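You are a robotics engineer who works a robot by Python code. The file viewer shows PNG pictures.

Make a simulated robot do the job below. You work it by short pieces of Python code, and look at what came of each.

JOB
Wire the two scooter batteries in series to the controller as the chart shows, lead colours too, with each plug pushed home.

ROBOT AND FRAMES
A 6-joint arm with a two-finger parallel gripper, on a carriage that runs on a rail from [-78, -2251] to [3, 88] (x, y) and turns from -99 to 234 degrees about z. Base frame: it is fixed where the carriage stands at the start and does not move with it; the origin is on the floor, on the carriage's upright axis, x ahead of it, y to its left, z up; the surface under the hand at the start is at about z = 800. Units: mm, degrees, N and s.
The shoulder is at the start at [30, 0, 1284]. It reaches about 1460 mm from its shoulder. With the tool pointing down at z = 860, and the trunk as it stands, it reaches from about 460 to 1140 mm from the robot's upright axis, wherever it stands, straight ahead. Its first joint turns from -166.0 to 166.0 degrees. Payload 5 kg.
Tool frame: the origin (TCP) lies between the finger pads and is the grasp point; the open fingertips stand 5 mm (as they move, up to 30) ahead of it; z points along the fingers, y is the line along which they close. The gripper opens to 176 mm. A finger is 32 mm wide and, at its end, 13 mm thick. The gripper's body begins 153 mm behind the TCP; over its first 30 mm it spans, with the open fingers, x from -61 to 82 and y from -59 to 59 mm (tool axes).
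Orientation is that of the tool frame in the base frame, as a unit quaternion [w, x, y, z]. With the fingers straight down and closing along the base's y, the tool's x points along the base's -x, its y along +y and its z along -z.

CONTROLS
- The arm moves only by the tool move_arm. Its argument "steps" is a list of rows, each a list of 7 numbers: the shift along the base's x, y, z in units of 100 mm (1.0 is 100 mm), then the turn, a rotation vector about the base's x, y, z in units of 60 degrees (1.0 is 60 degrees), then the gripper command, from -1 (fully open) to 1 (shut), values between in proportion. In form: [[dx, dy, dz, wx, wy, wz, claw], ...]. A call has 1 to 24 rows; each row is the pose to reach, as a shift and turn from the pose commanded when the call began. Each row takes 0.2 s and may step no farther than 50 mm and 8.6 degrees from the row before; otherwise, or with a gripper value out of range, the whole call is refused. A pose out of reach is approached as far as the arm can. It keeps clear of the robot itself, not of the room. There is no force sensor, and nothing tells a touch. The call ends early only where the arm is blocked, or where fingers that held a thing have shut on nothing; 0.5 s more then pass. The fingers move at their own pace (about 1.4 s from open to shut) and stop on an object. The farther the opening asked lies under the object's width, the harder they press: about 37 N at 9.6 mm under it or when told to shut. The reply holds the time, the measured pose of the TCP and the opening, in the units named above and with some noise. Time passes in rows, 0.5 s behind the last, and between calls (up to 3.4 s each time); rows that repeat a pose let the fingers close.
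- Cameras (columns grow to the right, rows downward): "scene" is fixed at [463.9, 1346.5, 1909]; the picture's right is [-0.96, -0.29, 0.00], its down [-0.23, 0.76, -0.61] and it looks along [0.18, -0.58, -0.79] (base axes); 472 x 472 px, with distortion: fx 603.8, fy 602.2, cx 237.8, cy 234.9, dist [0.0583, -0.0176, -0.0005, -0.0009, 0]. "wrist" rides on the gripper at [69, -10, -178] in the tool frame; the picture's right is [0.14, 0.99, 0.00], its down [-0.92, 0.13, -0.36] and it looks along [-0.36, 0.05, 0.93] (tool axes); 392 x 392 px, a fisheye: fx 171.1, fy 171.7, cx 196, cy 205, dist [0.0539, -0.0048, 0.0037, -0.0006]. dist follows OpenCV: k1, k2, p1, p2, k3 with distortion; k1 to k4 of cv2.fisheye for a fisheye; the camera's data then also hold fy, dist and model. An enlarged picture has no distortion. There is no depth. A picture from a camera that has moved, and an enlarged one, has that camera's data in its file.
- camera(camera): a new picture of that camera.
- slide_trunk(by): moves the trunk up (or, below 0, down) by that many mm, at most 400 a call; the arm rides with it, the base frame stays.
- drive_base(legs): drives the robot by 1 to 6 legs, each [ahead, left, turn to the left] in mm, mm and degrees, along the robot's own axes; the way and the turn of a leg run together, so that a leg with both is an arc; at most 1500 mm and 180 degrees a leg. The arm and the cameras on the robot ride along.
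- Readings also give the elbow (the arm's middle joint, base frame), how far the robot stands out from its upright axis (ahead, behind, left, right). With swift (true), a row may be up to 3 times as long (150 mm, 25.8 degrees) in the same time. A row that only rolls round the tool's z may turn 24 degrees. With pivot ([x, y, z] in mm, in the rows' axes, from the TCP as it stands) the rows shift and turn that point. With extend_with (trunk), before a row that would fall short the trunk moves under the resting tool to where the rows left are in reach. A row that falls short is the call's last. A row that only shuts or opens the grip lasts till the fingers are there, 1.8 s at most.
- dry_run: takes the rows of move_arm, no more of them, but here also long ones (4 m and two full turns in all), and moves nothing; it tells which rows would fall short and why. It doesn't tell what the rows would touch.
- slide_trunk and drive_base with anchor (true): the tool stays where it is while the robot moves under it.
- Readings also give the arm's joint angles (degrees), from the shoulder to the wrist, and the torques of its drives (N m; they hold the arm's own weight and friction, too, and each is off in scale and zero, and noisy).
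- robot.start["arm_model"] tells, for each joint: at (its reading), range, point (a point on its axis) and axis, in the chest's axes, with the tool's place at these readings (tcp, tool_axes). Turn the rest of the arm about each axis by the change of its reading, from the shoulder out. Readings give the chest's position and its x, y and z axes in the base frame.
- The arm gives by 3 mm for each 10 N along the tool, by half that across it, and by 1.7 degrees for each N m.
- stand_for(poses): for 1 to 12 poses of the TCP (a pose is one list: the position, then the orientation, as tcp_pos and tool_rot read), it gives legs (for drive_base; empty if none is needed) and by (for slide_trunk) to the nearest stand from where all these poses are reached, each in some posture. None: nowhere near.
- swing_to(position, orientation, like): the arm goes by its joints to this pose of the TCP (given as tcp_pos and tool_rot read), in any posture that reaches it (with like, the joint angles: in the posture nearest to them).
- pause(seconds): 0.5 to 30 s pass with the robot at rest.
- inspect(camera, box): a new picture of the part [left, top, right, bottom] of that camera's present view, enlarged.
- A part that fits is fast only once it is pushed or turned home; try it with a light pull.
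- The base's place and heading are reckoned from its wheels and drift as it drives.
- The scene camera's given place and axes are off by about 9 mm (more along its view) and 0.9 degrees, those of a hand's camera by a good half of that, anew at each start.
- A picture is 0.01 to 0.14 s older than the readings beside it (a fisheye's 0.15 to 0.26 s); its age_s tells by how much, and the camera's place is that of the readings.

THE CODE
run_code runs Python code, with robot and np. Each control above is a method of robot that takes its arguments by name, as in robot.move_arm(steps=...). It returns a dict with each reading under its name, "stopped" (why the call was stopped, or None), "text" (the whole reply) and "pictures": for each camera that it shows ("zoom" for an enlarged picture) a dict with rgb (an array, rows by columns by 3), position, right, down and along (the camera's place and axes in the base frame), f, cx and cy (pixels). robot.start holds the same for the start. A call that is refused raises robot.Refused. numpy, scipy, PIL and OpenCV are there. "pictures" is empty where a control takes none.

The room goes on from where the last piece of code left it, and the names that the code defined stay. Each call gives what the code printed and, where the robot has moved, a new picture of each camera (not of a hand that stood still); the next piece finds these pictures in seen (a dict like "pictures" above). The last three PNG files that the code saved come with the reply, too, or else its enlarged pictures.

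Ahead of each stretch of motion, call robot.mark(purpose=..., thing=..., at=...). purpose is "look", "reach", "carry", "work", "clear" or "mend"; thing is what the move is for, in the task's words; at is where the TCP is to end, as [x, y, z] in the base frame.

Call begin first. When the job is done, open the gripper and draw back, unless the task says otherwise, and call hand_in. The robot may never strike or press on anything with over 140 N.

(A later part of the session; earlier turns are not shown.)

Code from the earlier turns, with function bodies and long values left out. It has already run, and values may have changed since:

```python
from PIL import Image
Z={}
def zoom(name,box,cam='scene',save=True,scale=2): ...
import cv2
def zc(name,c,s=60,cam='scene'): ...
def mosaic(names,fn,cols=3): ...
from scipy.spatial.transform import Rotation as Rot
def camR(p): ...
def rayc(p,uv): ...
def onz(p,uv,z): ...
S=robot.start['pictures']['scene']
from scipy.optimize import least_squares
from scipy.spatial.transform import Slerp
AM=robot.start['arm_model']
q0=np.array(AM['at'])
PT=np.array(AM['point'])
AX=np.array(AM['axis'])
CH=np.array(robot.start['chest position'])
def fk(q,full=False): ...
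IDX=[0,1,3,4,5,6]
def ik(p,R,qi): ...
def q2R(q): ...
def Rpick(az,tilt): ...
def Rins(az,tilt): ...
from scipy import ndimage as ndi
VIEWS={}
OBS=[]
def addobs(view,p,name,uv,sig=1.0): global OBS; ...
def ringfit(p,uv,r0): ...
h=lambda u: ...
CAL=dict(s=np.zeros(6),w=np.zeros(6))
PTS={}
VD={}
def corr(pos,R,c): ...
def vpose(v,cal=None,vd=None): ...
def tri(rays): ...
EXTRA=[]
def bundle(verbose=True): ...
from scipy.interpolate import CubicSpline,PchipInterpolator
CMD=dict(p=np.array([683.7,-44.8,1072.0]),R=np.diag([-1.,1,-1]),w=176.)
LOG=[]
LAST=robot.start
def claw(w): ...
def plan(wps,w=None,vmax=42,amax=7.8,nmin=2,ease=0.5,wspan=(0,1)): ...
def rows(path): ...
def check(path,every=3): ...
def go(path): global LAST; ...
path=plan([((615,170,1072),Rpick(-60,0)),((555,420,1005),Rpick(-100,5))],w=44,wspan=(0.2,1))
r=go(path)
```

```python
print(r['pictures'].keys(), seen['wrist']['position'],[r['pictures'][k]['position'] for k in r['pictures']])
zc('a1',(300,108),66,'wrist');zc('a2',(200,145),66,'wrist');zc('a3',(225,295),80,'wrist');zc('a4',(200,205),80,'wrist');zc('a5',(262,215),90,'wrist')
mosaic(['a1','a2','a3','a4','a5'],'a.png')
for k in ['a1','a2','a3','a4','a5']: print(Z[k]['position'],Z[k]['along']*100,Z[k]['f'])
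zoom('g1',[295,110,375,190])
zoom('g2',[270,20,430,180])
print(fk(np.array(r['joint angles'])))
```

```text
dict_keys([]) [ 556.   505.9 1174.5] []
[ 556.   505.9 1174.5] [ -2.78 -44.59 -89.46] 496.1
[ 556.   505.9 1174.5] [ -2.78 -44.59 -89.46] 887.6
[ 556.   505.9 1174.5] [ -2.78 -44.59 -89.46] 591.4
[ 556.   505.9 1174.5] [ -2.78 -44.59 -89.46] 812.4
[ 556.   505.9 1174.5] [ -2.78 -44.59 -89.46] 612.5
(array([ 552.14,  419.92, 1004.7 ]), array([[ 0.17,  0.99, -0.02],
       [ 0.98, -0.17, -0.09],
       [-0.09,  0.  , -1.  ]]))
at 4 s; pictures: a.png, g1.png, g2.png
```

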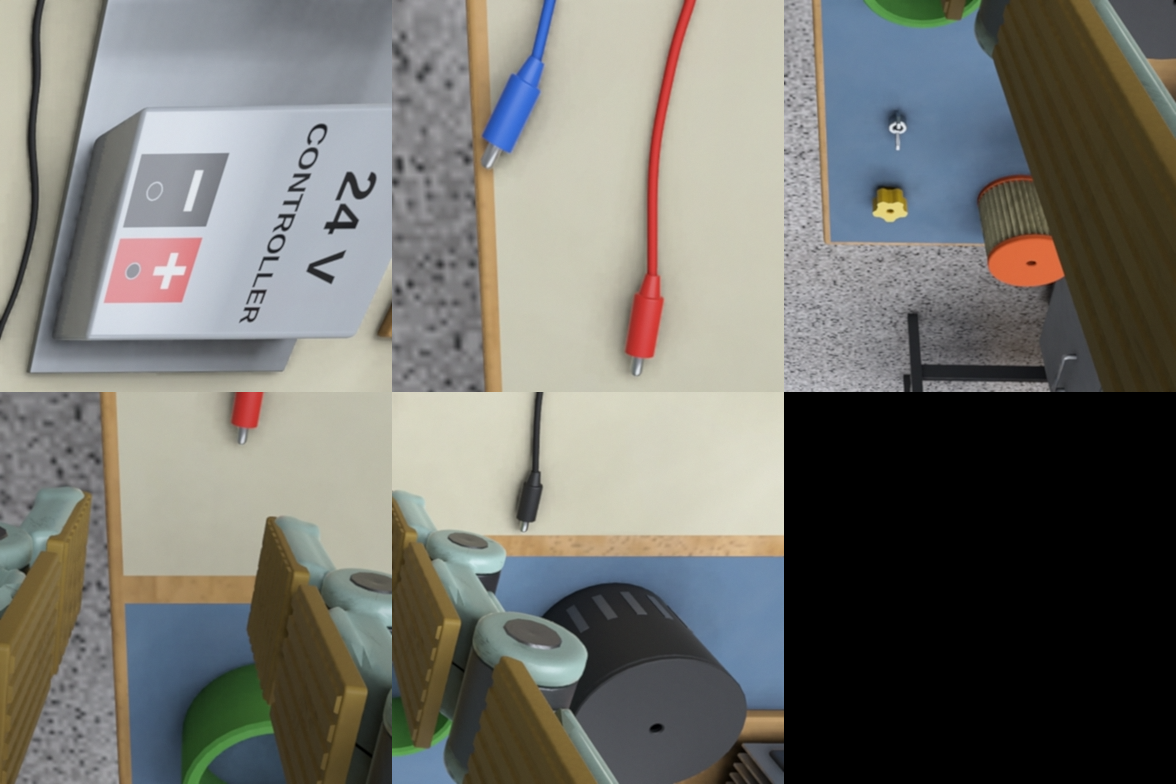

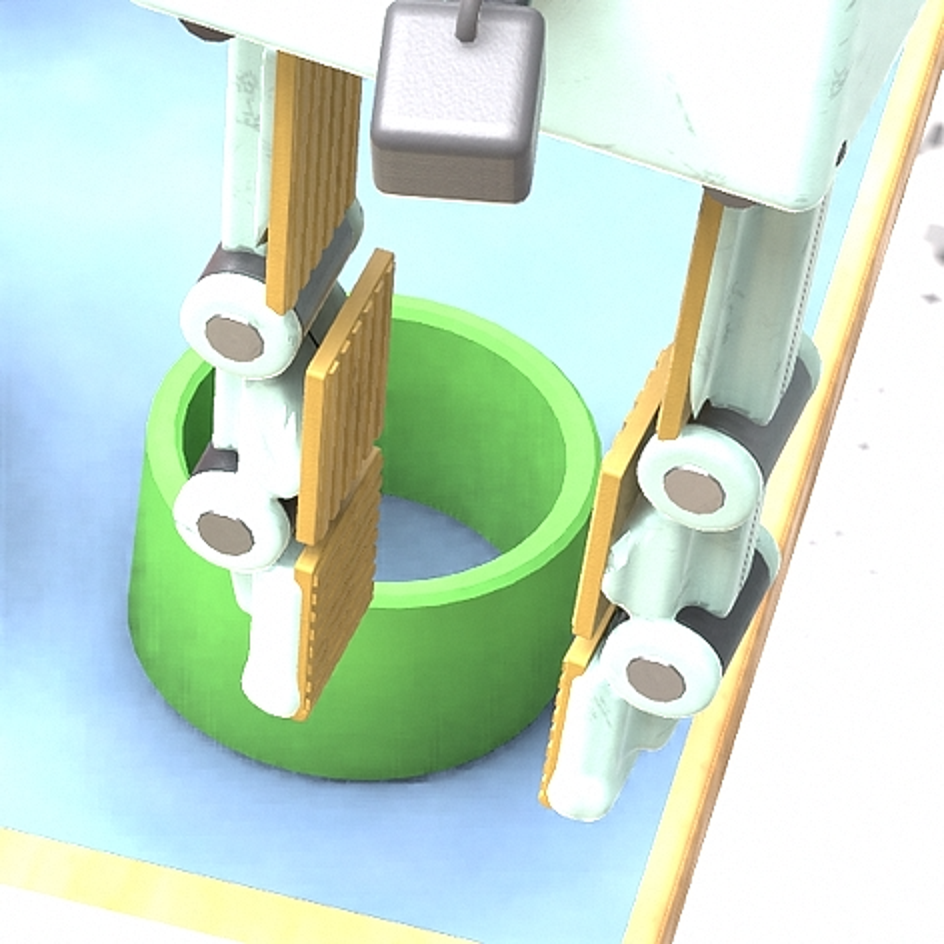

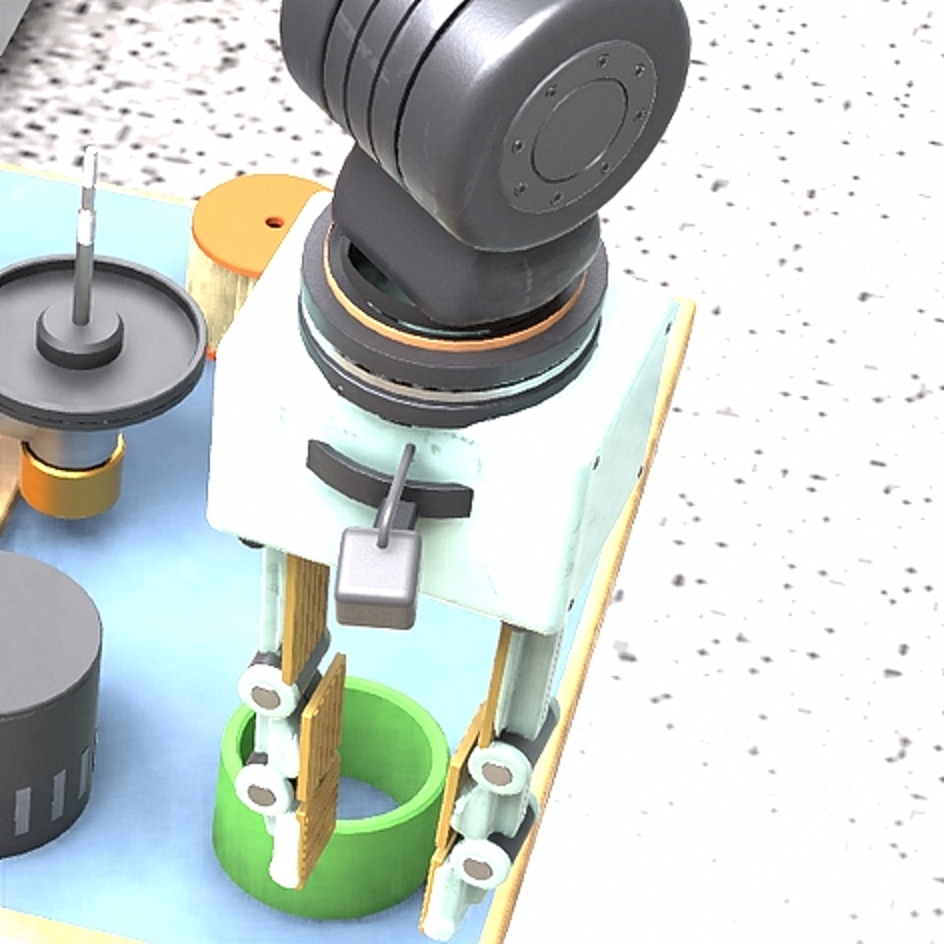

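```python
zc('a6',(155,205),56,'wrist');zc('a7',(240,212),60,'wrist');zc('a8',(188,127),40,'wrist');zc('a9',(211,164),40,'wrist');zc('a10',(254,192),40,'wrist')
mosaic(['a6','a7','a8','a9','a10'],'a.png')
im=Image.open('a.png');im.resize((int(im.width*1.5),int(im.height*1.5)),Image.BICUBIC).save('a.png')
```

```text
at 4 s; pictures: a.png
```

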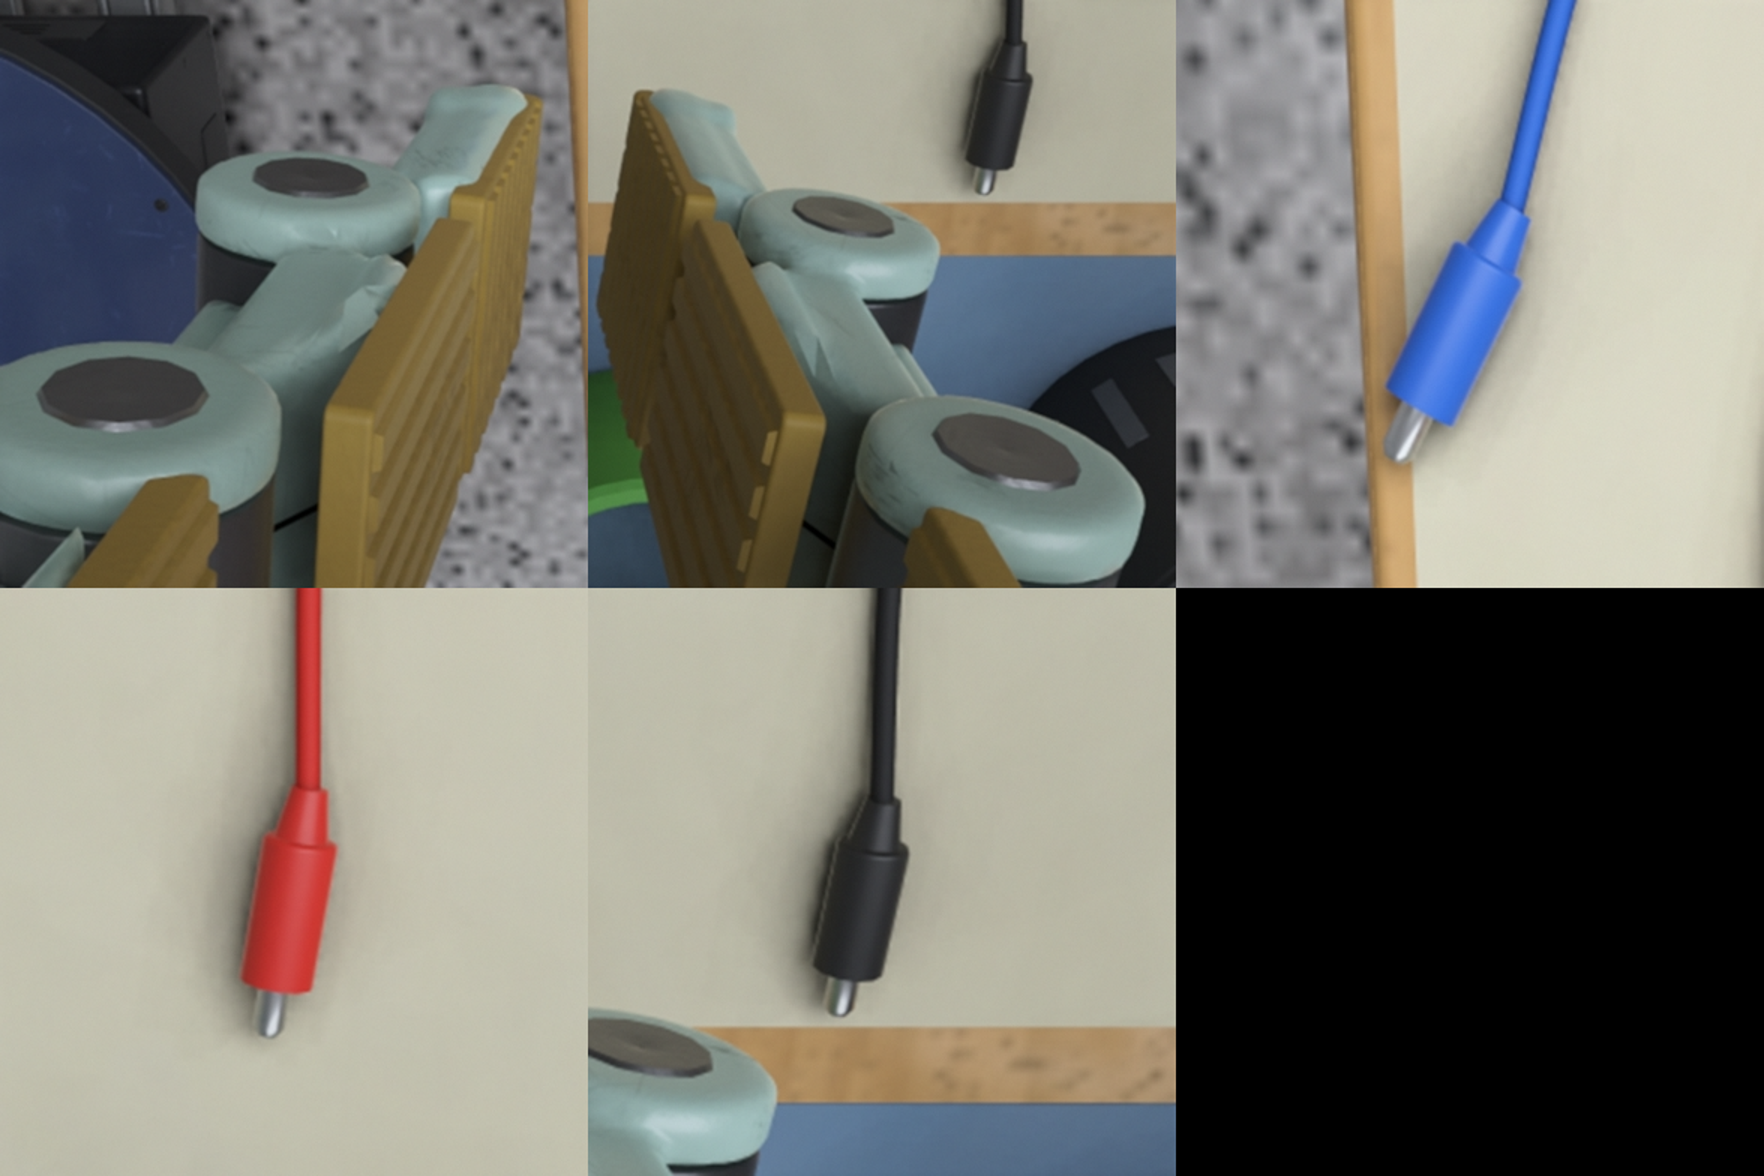

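```python
h15=lambda u:(np.array(u,float)+.5)/1.5-.5
for n,uv in [('c-',(154,191)),('c+',(133,271))]:
    c,ax=ringfit(Z['a1'],uv,9);print(c,ax);addobs('W1',Z['a1'],n,c,0.4)
addobs('W1',Z['a3'],'wing',(898-784,127),.8);addobs('W1',Z['a3'],'knob',(890-784,211),.7);addobs('W1',Z['a3'],'filt',(1031-784,263),.7);addobs('W1',Z['a3'],'tcorn',(825-784,244),1.5)
addobs('W1',Z['a4'],'wcorn',(123.5,574.5-392),1);addobs('W1',Z['a4'],'mcorn',(125,603-392),1)
addobs('W1',Z['a5'],'cover',(656.5-392,727.5-392),.8);addobs('S',Z['s3'],'cover',h((388,568)),.7)
for n,k,a,b in [('bBt','a8',(1513-1176,209),(1114-944,757-472)),('bBp','a8',(1400-1176,448),(1257-944,649-472)),('rBt','a9',(309,791-588),(675-472,774-472)),('kBt','a10',(882-588,800-588),(200,759-472)),('kBp','a10',(840-588,1004-588),(262,630-472))]:
    addobs('W1',Z[k],n,h15(a),1.5);addobs('S',Z[n[:2]],n,b,2)
for n,k,a,b in [('1d-','a6',(310,176),(657,677)),('1p-','a6',(122,390),(694,490)),('1t-','a6',(541,98),(540,801)),('1d+','a7',(843-588,215),(226,533)),('1p+','a7',(1007-588,448),(235,339)),('1t+','a7',(637-588,92),(306,719))]:
    addobs('W1',Z[k],n,h15(a),1 if n[1]!='t' else 2);addobs('S',Z['g1'],n,h(b),.7 if n[1]!='t' else 1.5)
TP={'W1':(np.array(r['tcp_pos']),q2R(r['tool_rot'])),'W0':(np.array(robot.start['tcp_pos']),q2R(robot.start['tool_rot']))}
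for v in TP: print(v,TP[v][1].T@(VIEWS[v]['p']-TP[v][0]),Rot.from_matrix(TP[v][1].T@VIEWS[v]['Rm']).as_rotvec(degrees=True))
def sym1(cal,po,P):
    p,R=TP['W1'];o=[]
    for n in ('1d','1p'):
        a=R.T@(P[n+'+']-p);b=R.T@(P[n+'-']-p);o+=[(a[1]+b[1])/2/.7,(a[0]-b[0])/.4,(a[2]-b[2])/.5]
    return o
EXTRA[:]=[sym1]
bundle()
for n in PTS:
    if n[0]=='1' and len(n)==3: print(n,TP['W1'][1].T@(PTS[n]-TP['W1'][0]))
```

```text
[154.18 190.78] (13.092808723449707, 18.87327766418457)
[132.47 270.54] (12.524365425109863, 17.094635009765625)
W1 [  68.82  -11.3  -177.52] [-17.43 -15.17  80.95]
W0 [  70.5   -10.15 -177.22] [-17.3  -15.25  81.1 ]
scene [ -2.36 -16.62   1.65   0.17  -0.68   0.19] [4.05 4.28 6.78 0.16 0.15 0.18]
wrist [ 3.22 -0.02  4.24 -0.01 -0.22  0.14] [0.82 2.41 5.03 0.16 0.14 0.18]
W0 [-0.02  0.01  0.07  0.01 -0.02 -0.05]
W1 [ 0.05 -0.01 -0.05 -0.01  0.01  0.06]
1d+ [ 594.81  429.58 1021.49] [0.52 1.51 5.46] W1:0.4 S:0.9
1d- [ 515.39  443.54 1021.84] [0.63 1.58 5.45] W1:0.2 S:0.6
1p+ [ 596.74  434.25 1071.75] [0.55 1.58 5.41] W1:0.4 S:1.1
1p- [ 514.98  448.67 1071.96] [0.65 1.64 5.39] W1:0.1 S:0.3
1t+ [576.69 426.25 975.96] [0.62 1.69 5.71] W1:0.1 S:0.1
1t- [531.96 434.49 976.39] [0.67 1.66 5.63] W1:0.1 S:0.2
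2+ [754.01 724.43 905.02] [1.64 1.75 5.73] S:0.1 W0:0.6
2- [752.88 690.47 904.85] [1.54 1.66 5.7 ] S:0.0 W0:0.1
bBp [523.33 480.41 808.49] [0.9  1.55 5.74] W1:0.9 S:1.0
bBt [543.89 513.98 808.84] [0.9  1.55 5.7 ] W1:0.1 S:0.1
c+ [747.31 530.42 854.17] [1.08 1.22 5.64] S:0.4 W0:0.7 W1:0.6
c- [748.49 564.36 854.33] [1.16 1.3  5.64] S:0.3 W0:0.5 W1:0.5
cover [749.66 231.66 886.23] [1.56 2.7  6.28] W1:0.5 S:0.9
eng [905.84  22.47 988.88] [1.56 1.38 5.58] S:0.9 W0:0.9
filt [ 697.94 -116.42  857.85] [1.49 1.66 5.91] S:0.1 W0:0.3 W1:0.2
kBp [681.33 330.29 808.  ] [0.85 1.62 6.13] W1:0.4 S:0.4
kBt [684.35 369.21 807.98] [0.83 1.39 6.01] W1:0.1 S:0.1
knob [ 568.16 -101.21  818.66] [1.61 1.6  5.86] S:0.6 W0:0.5 W1:0.1
mcorn [519.94 312.06 802.74] [0.88 1.39 5.52] S:1.5 W0:0.5 W1:0.8
rBt [585.7  436.23 808.44] [0.75 1.4  5.84] W1:0.4 S:0.5
stud [ 753.02   52.44 1001.  ] [1.13 1.24 5.45] S:0.1 W0:0.2
tcorn [ 496.13 -197.68  795.91] [2.12 2.06 6.2 ] S:0.9 W0:0.4 W1:0.9
wcorn [520.42 328.71 803.85] [0.87 1.4  5.53] S:1.9 W0:0.8 W1:0.9
wing [576.69   9.44 808.22] [1.34 1.41 5.68] S:0.5 W0:0.8 W1:0.6
1d+ [ 15.02  40.21 -18.79]
1d- [ 14.96 -40.42 -19.11]
1p+ [ 15.23  41.28 -69.29]
1p- [ 15.23 -41.74 -69.48]
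1t+ [12.88 22.96 27.14]
1t- [ 13.2  -22.52  26.7 ]
at 4 s; pictures: none, as the robot has not moved
```

```python
def cpose(p):
    return corr(np.array(p['position']),camR(p),CAL['s'] if p['position'][2]>1800 else CAL['w'])
def proj(p,X,pose=None):
    o,R=pose or cpose(p);c=(np.atleast_2d(X)-o)@R
    return np.c_[c[:,0]/c[:,2]*p['f']+p['cx'],c[:,1]/c[:,2]*p['f']+p['cy']]
def projfull(p,X):
    o,R=cpose(p);c=(np.array(X,float)-o)@R
    if p['model']=='fisheye':
        rr=np.hypot(*c[:2]);th=np.arctan2(rr,c[2]);k=p['dist'];td=th*(1+k[0]*th**2+k[1]*th**4+k[2]*th**6+k[3]*th**8);q=c[:2]/rr*td
    else:
        q=c[:2]/c[2];r2=q@q;q=q*(1+p['dist'][0]*r2+p['dist'][1]*r2*r2)
    return np.array([q[0]*p['f']+p['cx'],q[1]*p['fy']+p['cy']])
def zat(name,X,s,cam='scene'):
    p=S if cam=='scene' else robot.camera(camera='wrist')['pictures']['wrist']
    N=p['rgb'].shape[0];c=np.clip(np.round(projfull(p,X)),s//2,N-s//2).astype(int);return zc(name,[int(c[0]),int(c[1])],s,cam)
def cz(p,uv,z):
    o,R=cpose(p);d=R@rayc(p,uv);return o+d*(z-o[2])/d[2]
DIM=np.array([7.,24.,8.5,5.,3.,2.75,9.5]) # r, L, cone len, cone r0, cone r1, pin r, pin len
def parts(F,a,dim,N=40):
    a=a/np.linalg.norm(a);e1=np.cross(a,[0.31,0.55,0.77]);e1/=np.linalg.norm(e1);e2=np.cross(a,e1)
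    t=np.linspace(0,2*np.pi,N,endpoint=False);C=np.outer(np.cos(t),e1)+np.outer(np.sin(t),e2)
    ring=lambda u,r:F+a*u+C*r
    r,L,cl,c0,c1,pr,pl_=dim
    return [np.vstack([ring(0,r),ring(-L,r)]),np.vstack([ring(-L,c0),ring(-L-cl,c1)]),np.vstack([ring(0,pr)]+[ring(pl_-pr+pr*np.sin(b),pr*np.cos(b)) for b in np.radians([0,25,50,75,89])])]
def hulls(p,F,a,dim,pose=None):
    out=[]
    for X in parts(F,a,dim):
        u=proj(p,X,pose);i=cv2.convexHull(u.astype(np.float32),returnPoints=False).ravel();out.append(u[i])
    return out
def sdist(H,U):
    E=np.roll(H,-1,0)-H;l=np.linalg.norm(E,axis=1);ok=l>1e-3;n=np.c_[E[:,1],-E[:,0]][ok]/l[ok,None];Hh=H[ok]
    if ((Hh-H.mean(0))*n).sum()<0:n=-n
    return (U@n.T-(Hh*n).sum(1)).max(1)
def edges(p,F,a,dim,srch,use,pose=None,keep=None):
    Hs=hulls(p,F,a,dim,pose);im=ndi.gaussian_filter(p['rgb'].astype(float),(0.8,0.8,0));out=[]
    for j in use:
        H=Hs[j];Hc=np.vstack([H,H[:1]]);s=np.r_[0,np.cumsum(np.linalg.norm(np.diff(Hc,axis=0),axis=1))];ss=np.arange(0,s[-1],4.)
        it=lambda x:np.c_[np.interp(x%s[-1],s,Hc[:,0]),np.interp(x%s[-1],s,Hc[:,1])]
        U=it(ss);T=it(ss+1)-it(ss-1);n=np.c_[T[:,1],-T[:,0]];n/=np.linalg.norm(n,axis=1)[:,None]
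        if ((U-H.mean(0))*n).sum()<0:n=-n
        ok=np.all([sdist(Hs[k],U)>2 for k in range(3) if k!=j],0)&(U.min(1)>srch)&(U.max(1)<im.shape[0]-srch)
        if keep is not None: ok&=keep(U)
        rr=np.arange(-srch,srch+.01,.25);pts=[]
        for u,nn in zip(U[ok],n[ok]):
            xy=u+rr[:,None]*nn;v=np.array([ndi.map_coordinates(im[...,c],[xy[:,1],xy[:,0]],order=1) for c in range(3)]).T
            g=ndi.gaussian_filter1d(np.linalg.norm(np.gradient(v,axis=0),axis=1),2)*4;i=np.argmax(g*np.exp(-.5*(rr/srch)**2))
            if g[i]>7 and 0<i<len(rr)-1: pts.append(xy[i])
        out.append((j,np.array(pts).reshape(-1,2)))
    return out
def fitplug(pics,F,a,prior=None,fitdim=False,use=(0,1,2),srchs=(10,6,4,3),poses=None,keeps=None):
    F=np.array(F,float);a=np.array(a,float);a/=np.linalg.norm(a);dim=DIM.copy();poses=poses or [None]*len(pics);keeps=keeps or [None]*len(pics)
    for sr in srchs:
        E=[edges(p,F,a,dim,sr,use,po,kp) for p,po,kp in zip(pics,poses,keeps)]
        e1=np.cross(a,[0.31,0.55,0.77]);e1/=np.linalg.norm(e1);e2=np.cross(a,e1)
        def un(x):
            aa=a+(x[3]*e1+x[4]*e2)/20;return F+x[:3],aa/np.linalg.norm(aa),(dim+x[5:] if fitdim else dim)
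        def f(x):
            FF,aa,dd=un(x-1);r=[]
            for p,po,e in zip(pics,poses,E):
                Hs=hulls(p,FF,aa,dd,po)
                for j,U in e:
                    if len(U): r+=list(sdist(Hs[j],U)/2)
            if prior: r+=list(prior(FF,aa))
            return np.r_[r,(x-1)*0.02]
        s=least_squares(f,np.ones(12 if fitdim else 5),loss='soft_l1',f_scale=.4,diff_step=1e-3,max_nfev=40);F,a,dim=un(s.x-1)
    return F,a,dim,E
def overlay(p,F,a,dim=None,E=None,pose=None,marks=(),size=600):
    k=size/p['rgb'].shape[0];im=cv2.resize(p['rgb'],(size,size),interpolation=cv2.INTER_CUBIC);T=lambda u:np.round(((u+.5)*k-.5)*16).astype(np.int32)
    if F is not None:
        for H in hulls(p,F,a,DIM if dim is None else dim,pose): cv2.polylines(im,[T(H)],True,(0,255,0),1,cv2.LINE_AA,4)
    for j,U in (E or []):
        for u in U: cv2.circle(im,tuple(map(int,T(u))),16,(255,0,255),-1,cv2.LINE_AA,4)
    for X in marks: cv2.circle(im,tuple(map(int,T(proj(p,X,pose)[0]))),32,(255,255,0),-1,cv2.LINE_AA,4)
    return im
def savem(ims,fn,cols=3):
    ims=list(ims);cols=min(cols,len(ims))
    while len(ims)%cols: ims.append(np.zeros_like(ims[0]))
    Image.fromarray(np.vstack([np.hstack(ims[i:i+cols]) for i in range(0,len(ims),cols)])).save(fn)
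azv=lambda az:np.array([np.cos(np.radians(az)),np.sin(np.radians(az)),0.])
azof=lambda a:np.degrees(np.arctan2(a[1],a[0]))
ims=[];PL={}
for n,k,az in [('bB','a8',-121.5),('rB','a9',-101.5),('kB','a10',-95)]:
    F,a,dim,E=fitplug([Z[n],Z[k]],PTS[n+'t']+32.5*azv(az),azv(az),fitdim=True,srchs=(6,4,3))
    print(n,F,a,azof(a),dim);PL[n]=(F,a);ims+=[overlay(Z[n],F,a,dim,E[0]),overlay(Z[k],F,a,dim,E[1])]
savem(ims[0::2]+ims[1::2],'o.png')
```

```text
bB [526.83 486.88 809.43] [-0.53 -0.85  0.01] -122.00381948532915 [ 6.08 23.47  8.53  4.46  2.91  2.36  9.31]
rB [579.61 405.16 807.71] [-0.19 -0.98  0.03] -101.23861643136378 [ 6.55 22.66  8.65  4.55  2.91  2.13  9.28]
kB [681.21 338.17 807.72] [-0.08 -1.   -0.  ] -94.38124519181734 [ 6.7  22.67  8.32  5.11  3.77  2.    9.95]
at 4 s; pictures: o.png
```

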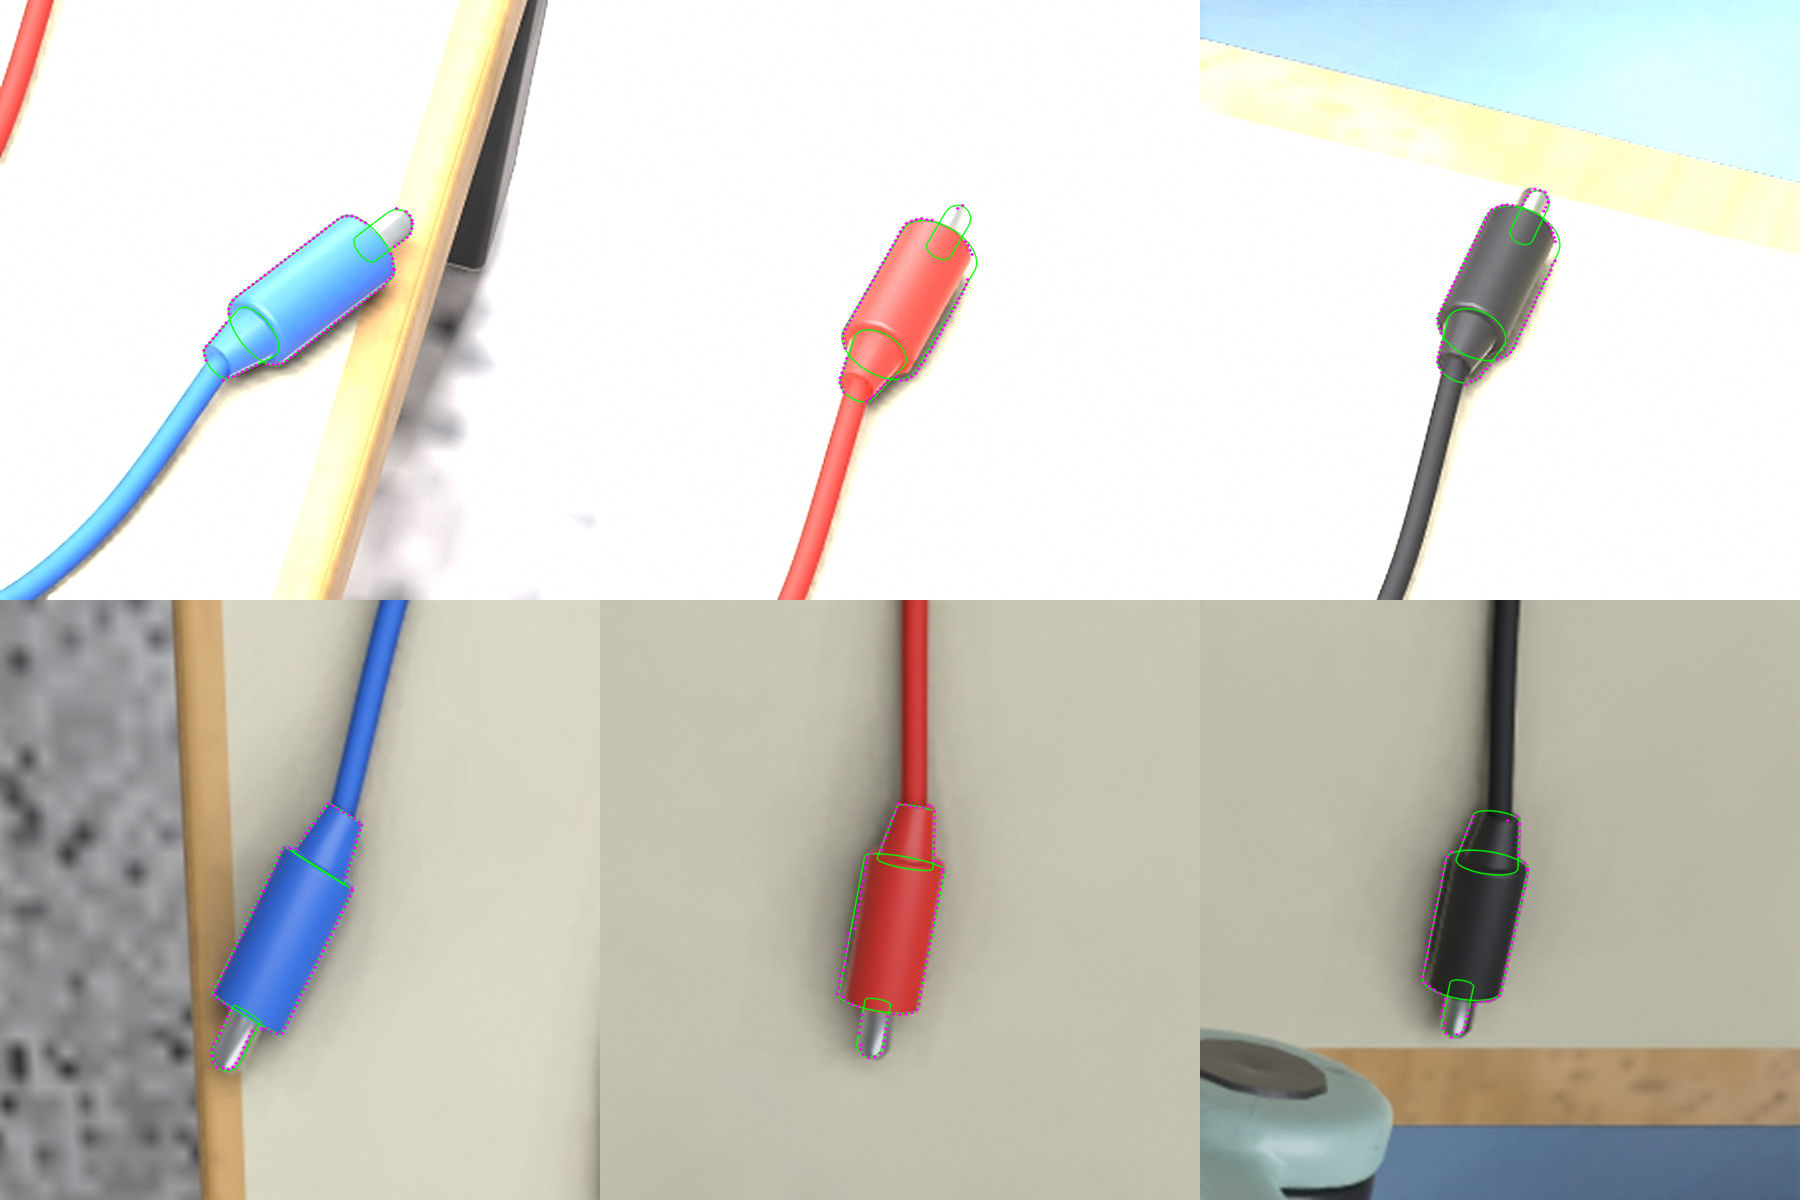

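```python
DIM=np.array([6.0,23.5,8.5,4.4,2.85,2.35,9.3])
def grasp_pose(F,az,tilt,gx=-18.5,gz=22.5):
    R=Rpick(az,tilt);return F-R@np.array([gx,0,gz]),R
F,a=PL['bB'];F=F.copy();F[2]=808.6
G,RGp=grasp_pose(F,-120,2)
print(G)
path=plan([(G+[0,0,30],RGp)],w=30,vmax=32);check(path)
r=go(path)
zat('b1',F-a*12,56,'wrist');zat('b2',G+[0,0,10],56);zat('b3',(PTS['c+']+PTS['c-'])/2,40,'wrist');zat('b4',PL['rB'][0]+[0,12,0],46,'wrist');zat('b5',PL['kB'][0]+[0,12,0],36,'wrist');zc('b6',(200,200),80,'wrist')
savem([overlay(Z['b1'],F,a),overlay(Z['b2'],F,a),overlay(Z['b3'],None,a,marks=[PTS['c+'],PTS['c-']]),overlay(Z['b4'],*PL['rB']),overlay(Z['b5'],*PL['kB']),overlay(Z['b6'],None,a)],'o.png')
```

```text
[536.47 503.57 830.44]
rows 6 min [-45.17  40.8    0.   109.94  -7.1   18.29 146.8 ] max [-40.6   53.71   0.   114.8   -1.63  28.7  166.72] step [0.97 2.6  0.   1.19 1.12 2.21 4.24]
every row is in reach
stopped None t 5.3 tcp [536.8, 504.4, 859.7] err [ 0.33  0.83 -0.74] [-0.13  0.17  0.  ] w 30.5 
 q [-45.0, 53.8, 0.0, 109.8, -1.6, 18.5, 166.5] tq [-1.0, -60.65, 2.39, -10.82, -0.3, -0.13, 0.13] chest [0.5, -1.2, 1283.8]
at 5 s; pictures: scene, wrist, o.png
```

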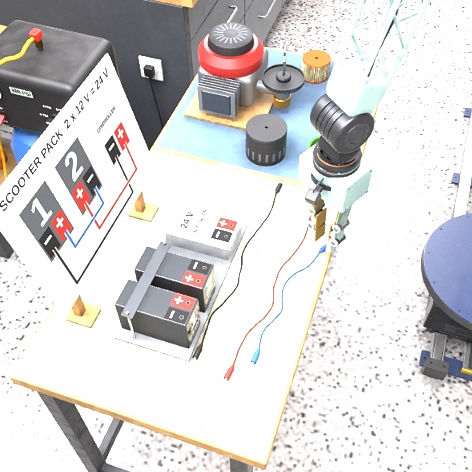

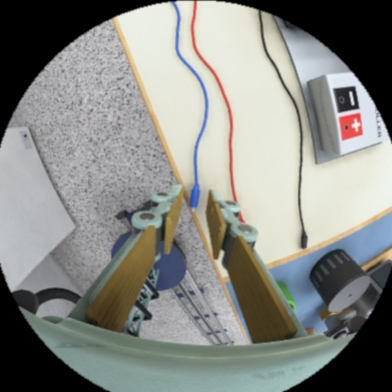

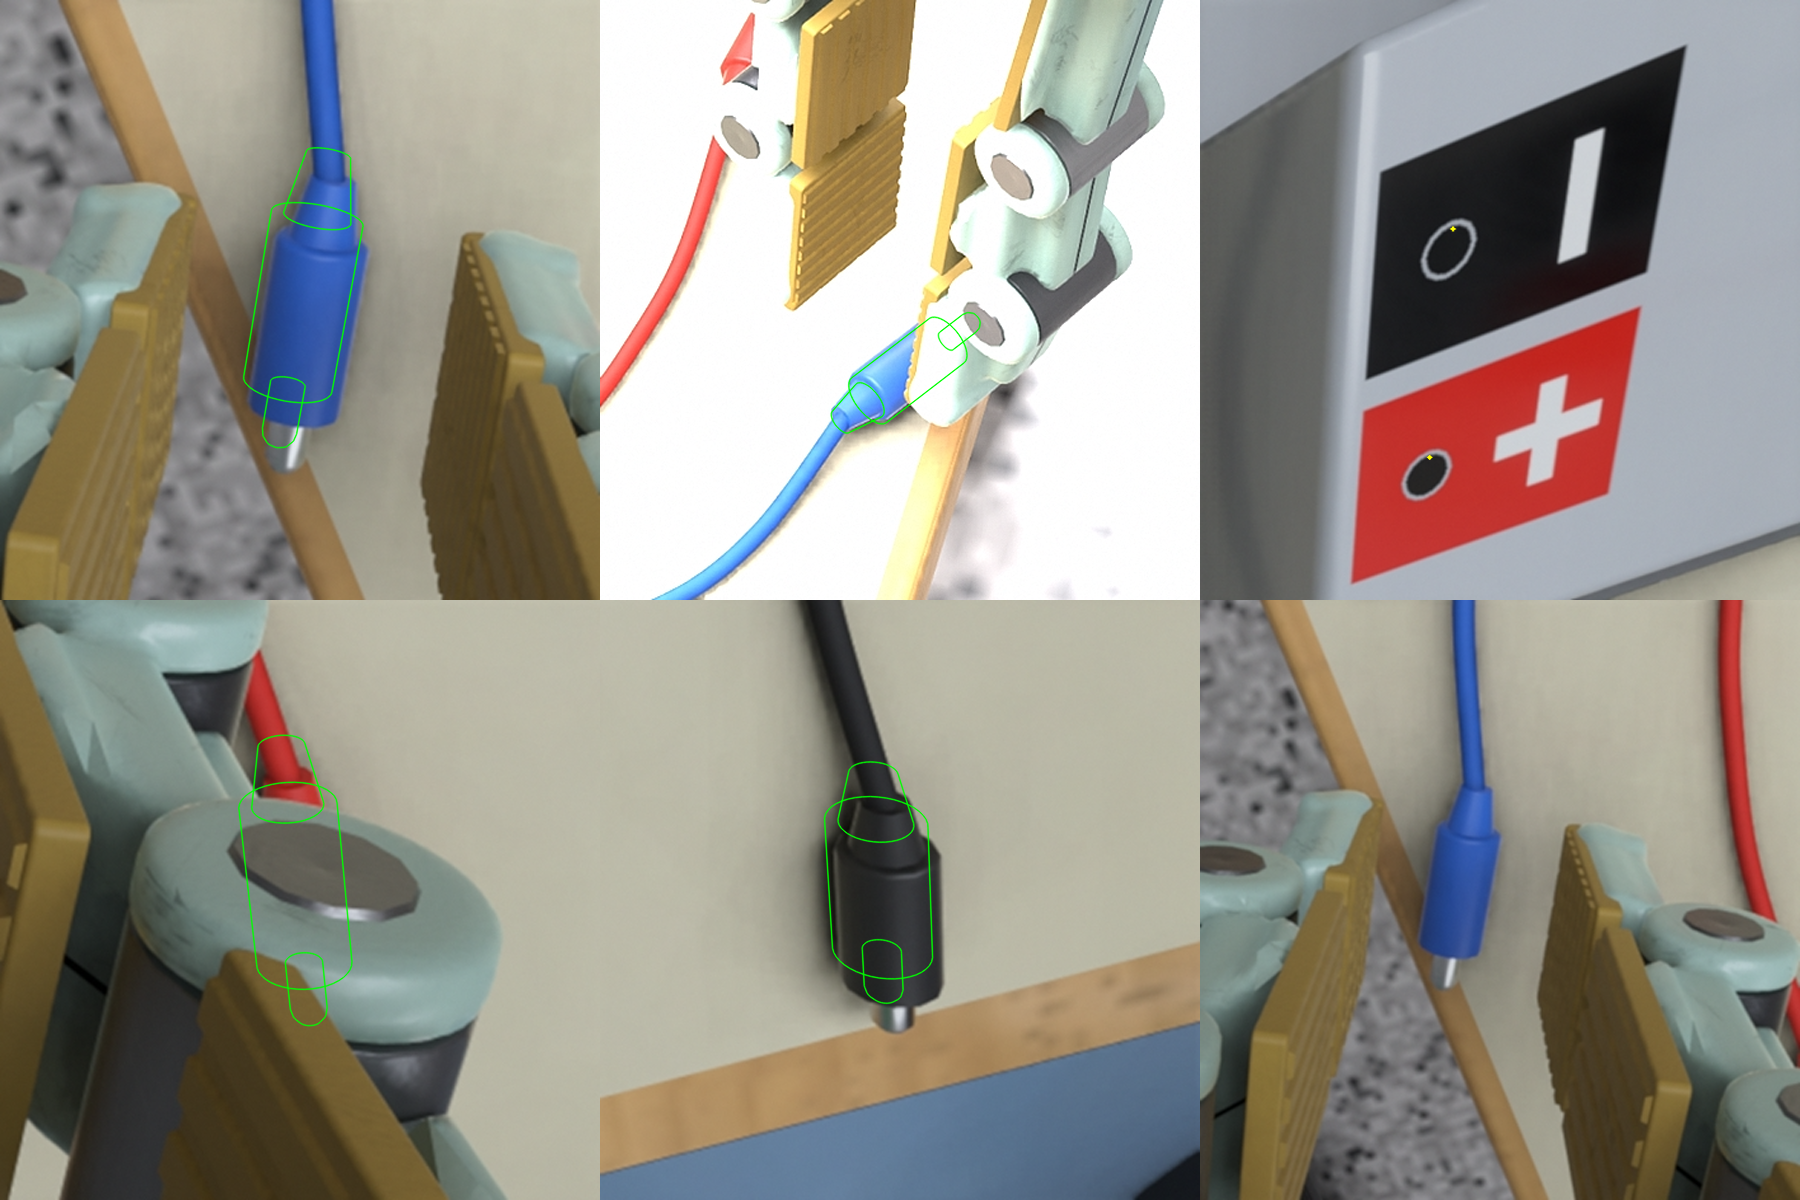

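```python
def ov(name,uv,col=0,row=0,size=600):
    k=size/Z[name]['rgb'].shape[0];return (np.array(uv,float)-[col*size,row*size]+.5)/k-.5
def ellfit(p,uv,ax,ang=0):
    # bright ring, first guess: centre, half axes, angle
    g=ndi.gaussian_filter(p['rgb'].astype(float).min(2),0.8);c=np.array(uv,float)
    for it in range(4):
        pts=[];M=Rot.from_euler('z',ang,degrees=True).as_matrix()[:2,:2]@np.diag(ax)
        for t in np.linspace(0,2*np.pi,48,endpoint=False):
            rr=np.arange(.55,1.45,.01);d=M@[np.cos(t),np.sin(t)]
            v=ndi.map_coordinates(g,[c[1]+rr*d[1],c[0]+rr*d[0]],order=1)
            w=np.clip(v-(v.max()-0.3*(v.max()-v.min())),0,None);pts.append(c+d*(w@rr)/w.sum())
        e=cv2.fitEllipse(np.array(pts,np.float32));c=np.array(e[0]);ax=np.array(e[1])/2;ang=e[2]
    return c,ax,ang
for n,uv in [('c-',(1448,250)),('c+',(1427,474))]:
    e=ellfit(Z['b3'],ov('b3',uv,2),(16,16));print(e);addobs('W2',Z['b3'],n,e[0],0.5)
def plugobs(view,p,n,F,a,sig=1):
    addobs(view,p,n+'t',proj(p,F-32*a)[0],sig);addobs(view,p,n+'p',proj(p,F+7*a)[0],sig)
flat=lambda F,a:[a[2]*200]
ims=[]
for n,k in [('bB','b1'),('kB','b5')]:
    F,a=PL[n];F1,a1,_,E=fitplug([Z[k]],F+a*(3.5 if n=='bB' else 5),a,prior=flat,srchs=(10,6,4,3));print(n,F1,a1);ims.append(overlay(Z[k],F1,a1,E=E[0]));plugobs('W2',Z[k],n,F1,a1,1 if n=='bB' else 2)
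def disc(p,uv):
    im=ndi.gaussian_filter(p['rgb'].astype(float),(.7,.7,0));u=np.round(uv).astype(int)
    if p['position'][2]>1800: m=im[...,1]<215
    else: m=(im[...,1]-im[...,0])<0.07*im[...,1]
    m=ndi.binary_opening(m,iterations=3);lab,_=ndi.label(m);k=ndi.binary_fill_holes(lab==lab[u[1],u[0]]);c=np.array(ndi.center_of_mass(k))[::-1];print('disc',c-uv,k.sum());return c
zc('b7',(160,205),50,'wrist');ims.append(overlay(Z['b7'],None,a));savem(ims,'o.png')
addobs('S',Z['b2'],'2d+',disc(Z['b2'],ov('b2',(740,136),1)),.7);addobs('S',Z['b2'],'2d-',disc(Z['b2'],ov('b2',(984,323),1)),.7);addobs('S',Z['b2'],'2p-',disc(Z['b2'],ov('b2',(1011,176),1)),.7)
addobs('W2',Z['b6'],'2d+',ov('b6',(1724,922),2,1),1)
addobs('S',Z['b2'],'2t+',ov('b2',(793,308),1),1.5);addobs('S',Z['b2'],'2t-',ov('b2',(906,397),1),1.5)
addobs('W2',Z['b1'],'2t+',ov('b1',(464,234)),2);addobs('W2',Z['b1'],'2t-',ov('b1',(195,197)),2)
TP['W2']=(np.array(r['tcp_pos']),q2R(r['tool_rot']))
MR=Rot.from_matrix([TP[v][1].T@VIEWS[v]['Rm'] for v in TP]).mean().as_matrix()
for v,rd in zip(['W0','W1','W2'],[robot.start,LOG[0][1],LOG[1][1]]):
    Rt=VIEWS[v]['Rm']@MR.T;pf,Rf=fk(np.array(rd['joint angles']))
    print(v,'cam',VIEWS[v]['p']-Rt@[69,-10,-178],'tcp',rd['tcp_pos'],'fk',pf,Rot.from_matrix(Rt@Rf.T).as_rotvec(degrees=True),Rot.from_matrix(TP[v][1]@Rf.T).as_rotvec(degrees=True))
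for v,l in zip(['W1','W2'],LOG): print(l[0]['p'],Rot.from_matrix(VIEWS[v]['Rm']@MR.T@l[0]['R'].T).as_rotvec(degrees=True))
```

```text
(array([162.07, 162.68]), array([12.53, 20.55]), 38.05288314819336)
(array([147.6 , 309.82]), array([11.15, 17.78]), 43.34712600708008)
bB [526.42 484.44 811.02] [-0.53 -0.85  0.  ]
kB [678.2  340.1  814.98] [-0.08 -1.   -0.  ]
disc [-0.15  1.55] 638
disc [-0.42  1.42] 707
disc [0.49 1.4 ] 755
W0 cam [ 682.21  -44.5  1071.07] tcp [683.8, -44.1, 1071.9] fk [ 683.57  -45.53 1072.  ] [ 0.06  0.03 -0.07] [ 0.11 -0.    0.01]
W1 cam [ 551.25  420.04 1003.77] tcp [552.3, 420.1, 1004.2] fk [ 552.14  419.92 1004.7 ] [-0.05 -0.01 -0.05] [-0.03  0.03 -0.15]
W2 cam [537.1  503.34 859.2 ] tcp [536.8, 504.4, 859.7] fk [537.95 502.1  859.73] [-0.04  0.06 -0.03] [-0.03  0.05 -0.02]
[ 555.  420. 1005.] [-0.38  0.04  0.1 ]
[536.47 503.57 860.44] [-0.15  0.19 -0.01]
at 5 s; pictures: o.png
```

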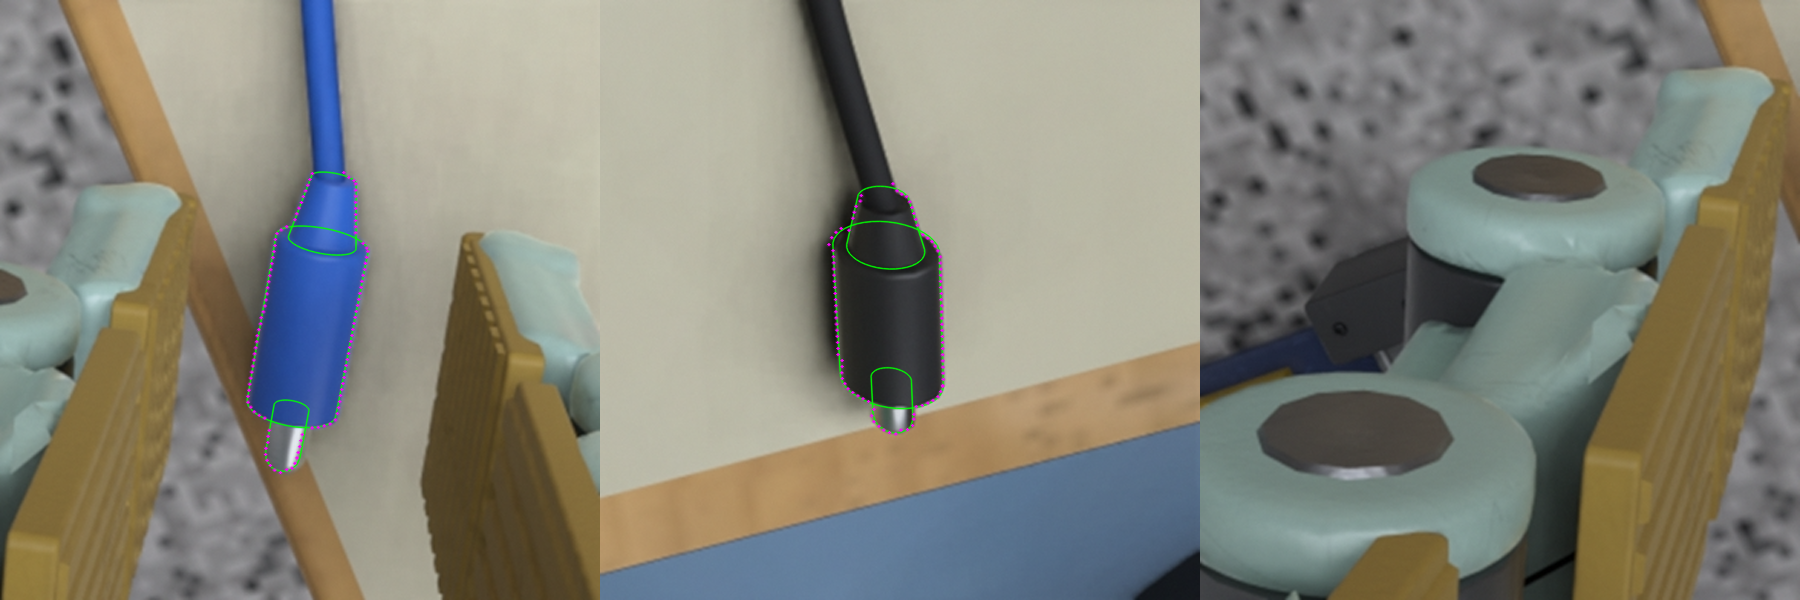

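```python
addobs('W2',Z['b7'],'2d-',ov('b7',(1539,176),2),1);addobs('W2',Z['b7'],'2p-',ov('b7',(1355,430),2),1)
MP=np.array([69,-10,-177.3])
def toolpose(rd,p):
    Rt=camR(p)@MR.T;pf,Rf=fk(np.array(rd['joint angles']));pf=pf+[0,0,rd['chest position'][2]-CH[2]]
    R=Rot.from_matrix([Rt,Rf,q2R(rd['tool_rot'])]).mean().as_matrix()
    return np.mean([np.array(p['position'])-Rt@MP,rd['tcp_pos'],pf],0),R
def setview(v,rd,p):
    TP[v]=toolpose(rd,p)
def vpose(v,cal=None,vd=None):
    cal=cal or CAL;vd=VD if vd is None else vd
    if v=='S': return corr(VIEWS[v]['p'],VIEWS[v]['Rm'],cal['s'])
    p,R=tpose(v,vd);return corr(p+R@MP,R@MR,cal['w'])
def tpose(v,vd=None): return corr(*TP[v],(VD if vd is None else vd).get(v,np.zeros(6)))
for v,rd,k in [('W0',robot.start,'w2'),('W1',LOG[0][1],'a1'),('W2',LOG[1][1],'b1')]: setview(v,rd,Z[k])
def totool(cal,pose,X):
    o,R=corr(MP,MR,cal['w']);return o+R@(pose[1].T@(X-pose[0]))
def sym(cal,po,P):
    o=[];T={n:totool(cal,po['W'+n[0]],P[n]) for n in ['1d+','1d-','1p+','1p-','2d+','2d-','2p-']}
    for n in ('1d','1p','2d'):
        a=T[n+'+'];b=T[n+'-'];o+=[(a[1]+b[1])/2/.4,(a[0]-b[0])/.2,(a[2]-b[2])/.4]
    o+=[(T['1d+'][0]-T['1p+'][0])/.3,(T['1d+'][0]-T['2d+'][0])/.2,(T['1d-'][0]-T['2d-'][0])/.2,(T['1d+'][0]-16.2)/.6]
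    o+=[(P[a][2]-P[b][2])/.4 for a,b in [('bBt','kBt'),('bBt','rBt'),('bBp','kBp'),('c+','c-')]]
    return o
EXTRA[:]=[sym];VD.clear();bundle()
for n in PTS:
    if n[0] in '12' and len(n)==3: print(n,totool(CAL,vpose('W'+n[0]),PTS[n]))
```

```text
scene [-4.28 -9.42  8.53  0.44 -0.56  0.16] [2.54 3.28 4.65 0.13 0.1  0.12]
wrist [ 2.35 -1.62  6.17  0.02 -0.17  0.1 ] [0.4  1.96 4.91 0.14 0.1  0.1 ]
W0 [ 0.06 -0.    0.    0.03  0.03 -0.  ]
W1 [-0.31  0.15  0.06 -0.03 -0.29  0.11]
W2 [ 0.28 -0.22 -0.04  0.04  0.15 -0.16]
1d+ [ 594.6   430.29 1019.51] [0.43 0.78 5.37] W1:0.5 S:1.3
1d- [ 515.52  444.22 1019.74] [0.48 0.79 5.38] W1:0.3 S:0.3
1p+ [ 596.62  434.95 1069.3 ] [0.48 0.85 5.31] W1:0.4 S:1.5
1p- [ 515.05  449.35 1069.45] [0.52 0.86 5.32] W1:0.4 S:0.7
1t+ [576.56 426.66 973.94] [0.52 1.18 5.64] W1:0.1 S:0.1
1t- [531.97 434.88 974.32] [0.53 1.04 5.57] W1:0.1 S:0.2
2+ [753.07 724.16 903.09] [0.99 0.88 5.52] S:0.1 W0:0.6
2- [751.98 690.23 902.87] [0.93 0.85 5.5 ] S:0.0 W0:0.1
2d+ [574.33 501.92 877.19] [0.45 0.65 5.42] S:0.8 W2:1.8
2d- [517.04 534.71 877.31] [0.51 0.67 5.41] S:0.6 W2:0.4
2p- [516.9  536.93 927.15] [0.52 0.71 5.34] S:1.3 W2:0.6
2t+ [557.62 508.62 834.76] [0.54 0.94 5.64] S:0.2 W2:0.2
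2t- [530.64 523.31 832.94] [0.58 0.84 5.56] S:0.7 W2:0.6
bBp [522.86 480.06 808.13] [0.56 0.73 5.62] W1:2.4 S:1.4 W2:1.6
bBt [543.48 513.07 807.53] [0.54 0.69 5.6 ] W1:1.5 S:1.7 W2:2.1
c+ [746.52 529.9  852.29] [0.65 0.61 5.45] S:0.6 W0:0.6 W1:1.0 W2:0.5
c- [747.69 563.81 852.35] [0.7  0.63 5.44] S:0.4 W0:0.5 W1:0.9 W2:0.2
cover [748.58 232.77 885.7 ] [1.44 2.49 6.11] W1:0.6 S:1.2
eng [905.05  21.75 987.09] [1.33 1.13 5.48] S:0.8 W0:0.9
filt [ 697.61 -116.87  857.24] [1.12 1.38 5.88] S:0.4 W0:0.3 W1:0.1
kBp [680.36 330.96 808.12] [0.57 0.97 5.63] W1:0.3 S:0.5 W2:0.5
kBt [683.56 369.53 807.5 ] [0.56 0.84 5.61] W1:0.2 S:0.1 W2:0.2
knob [ 567.99 -101.98  817.93] [1.1  1.33 5.86] S:0.3 W0:0.2 W1:0.1
mcorn [519.71 311.52 800.71] [0.62 0.94 5.39] S:2.0 W0:0.4 W1:1.0
rBt [585.41 436.13 807.5 ] [0.51 0.75 5.61] W1:0.4 S:0.5
stud [752.61  51.61 998.91] [0.96 1.08 5.38] S:0.2 W0:0.4
tcorn [ 496.28 -198.04  795.81] [1.43 1.66 6.17] S:0.7 W0:0.2 W1:0.8
wcorn [520.19 328.2  801.81] [0.62 0.93 5.39] S:2.3 W0:0.6 W1:1.1
wing [576.46   8.42 806.91] [0.96 1.19 5.65] S:0.3 W0:0.7 W1:0.6
1d+ [ 16.27  40.13 -16.74]
1d- [ 16.2  -40.17 -17.03]
1p+ [ 16.28  41.35 -66.78]
1p- [ 16.24 -41.48 -66.99]
1t+ [14.08 22.95 29.26]
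1t- [ 14.37 -22.39  28.8 ]
2d+ [ 16.33  32.99 -18.01]
2d- [ 16.27 -33.01 -17.99]
2p- [ 16.35 -34.34 -67.87]
2t+ [15.34 15.26 24.51]
2t- [ 14.72 -15.45  26.42]
at 5 s; pictures: none, as the robot has not moved
```

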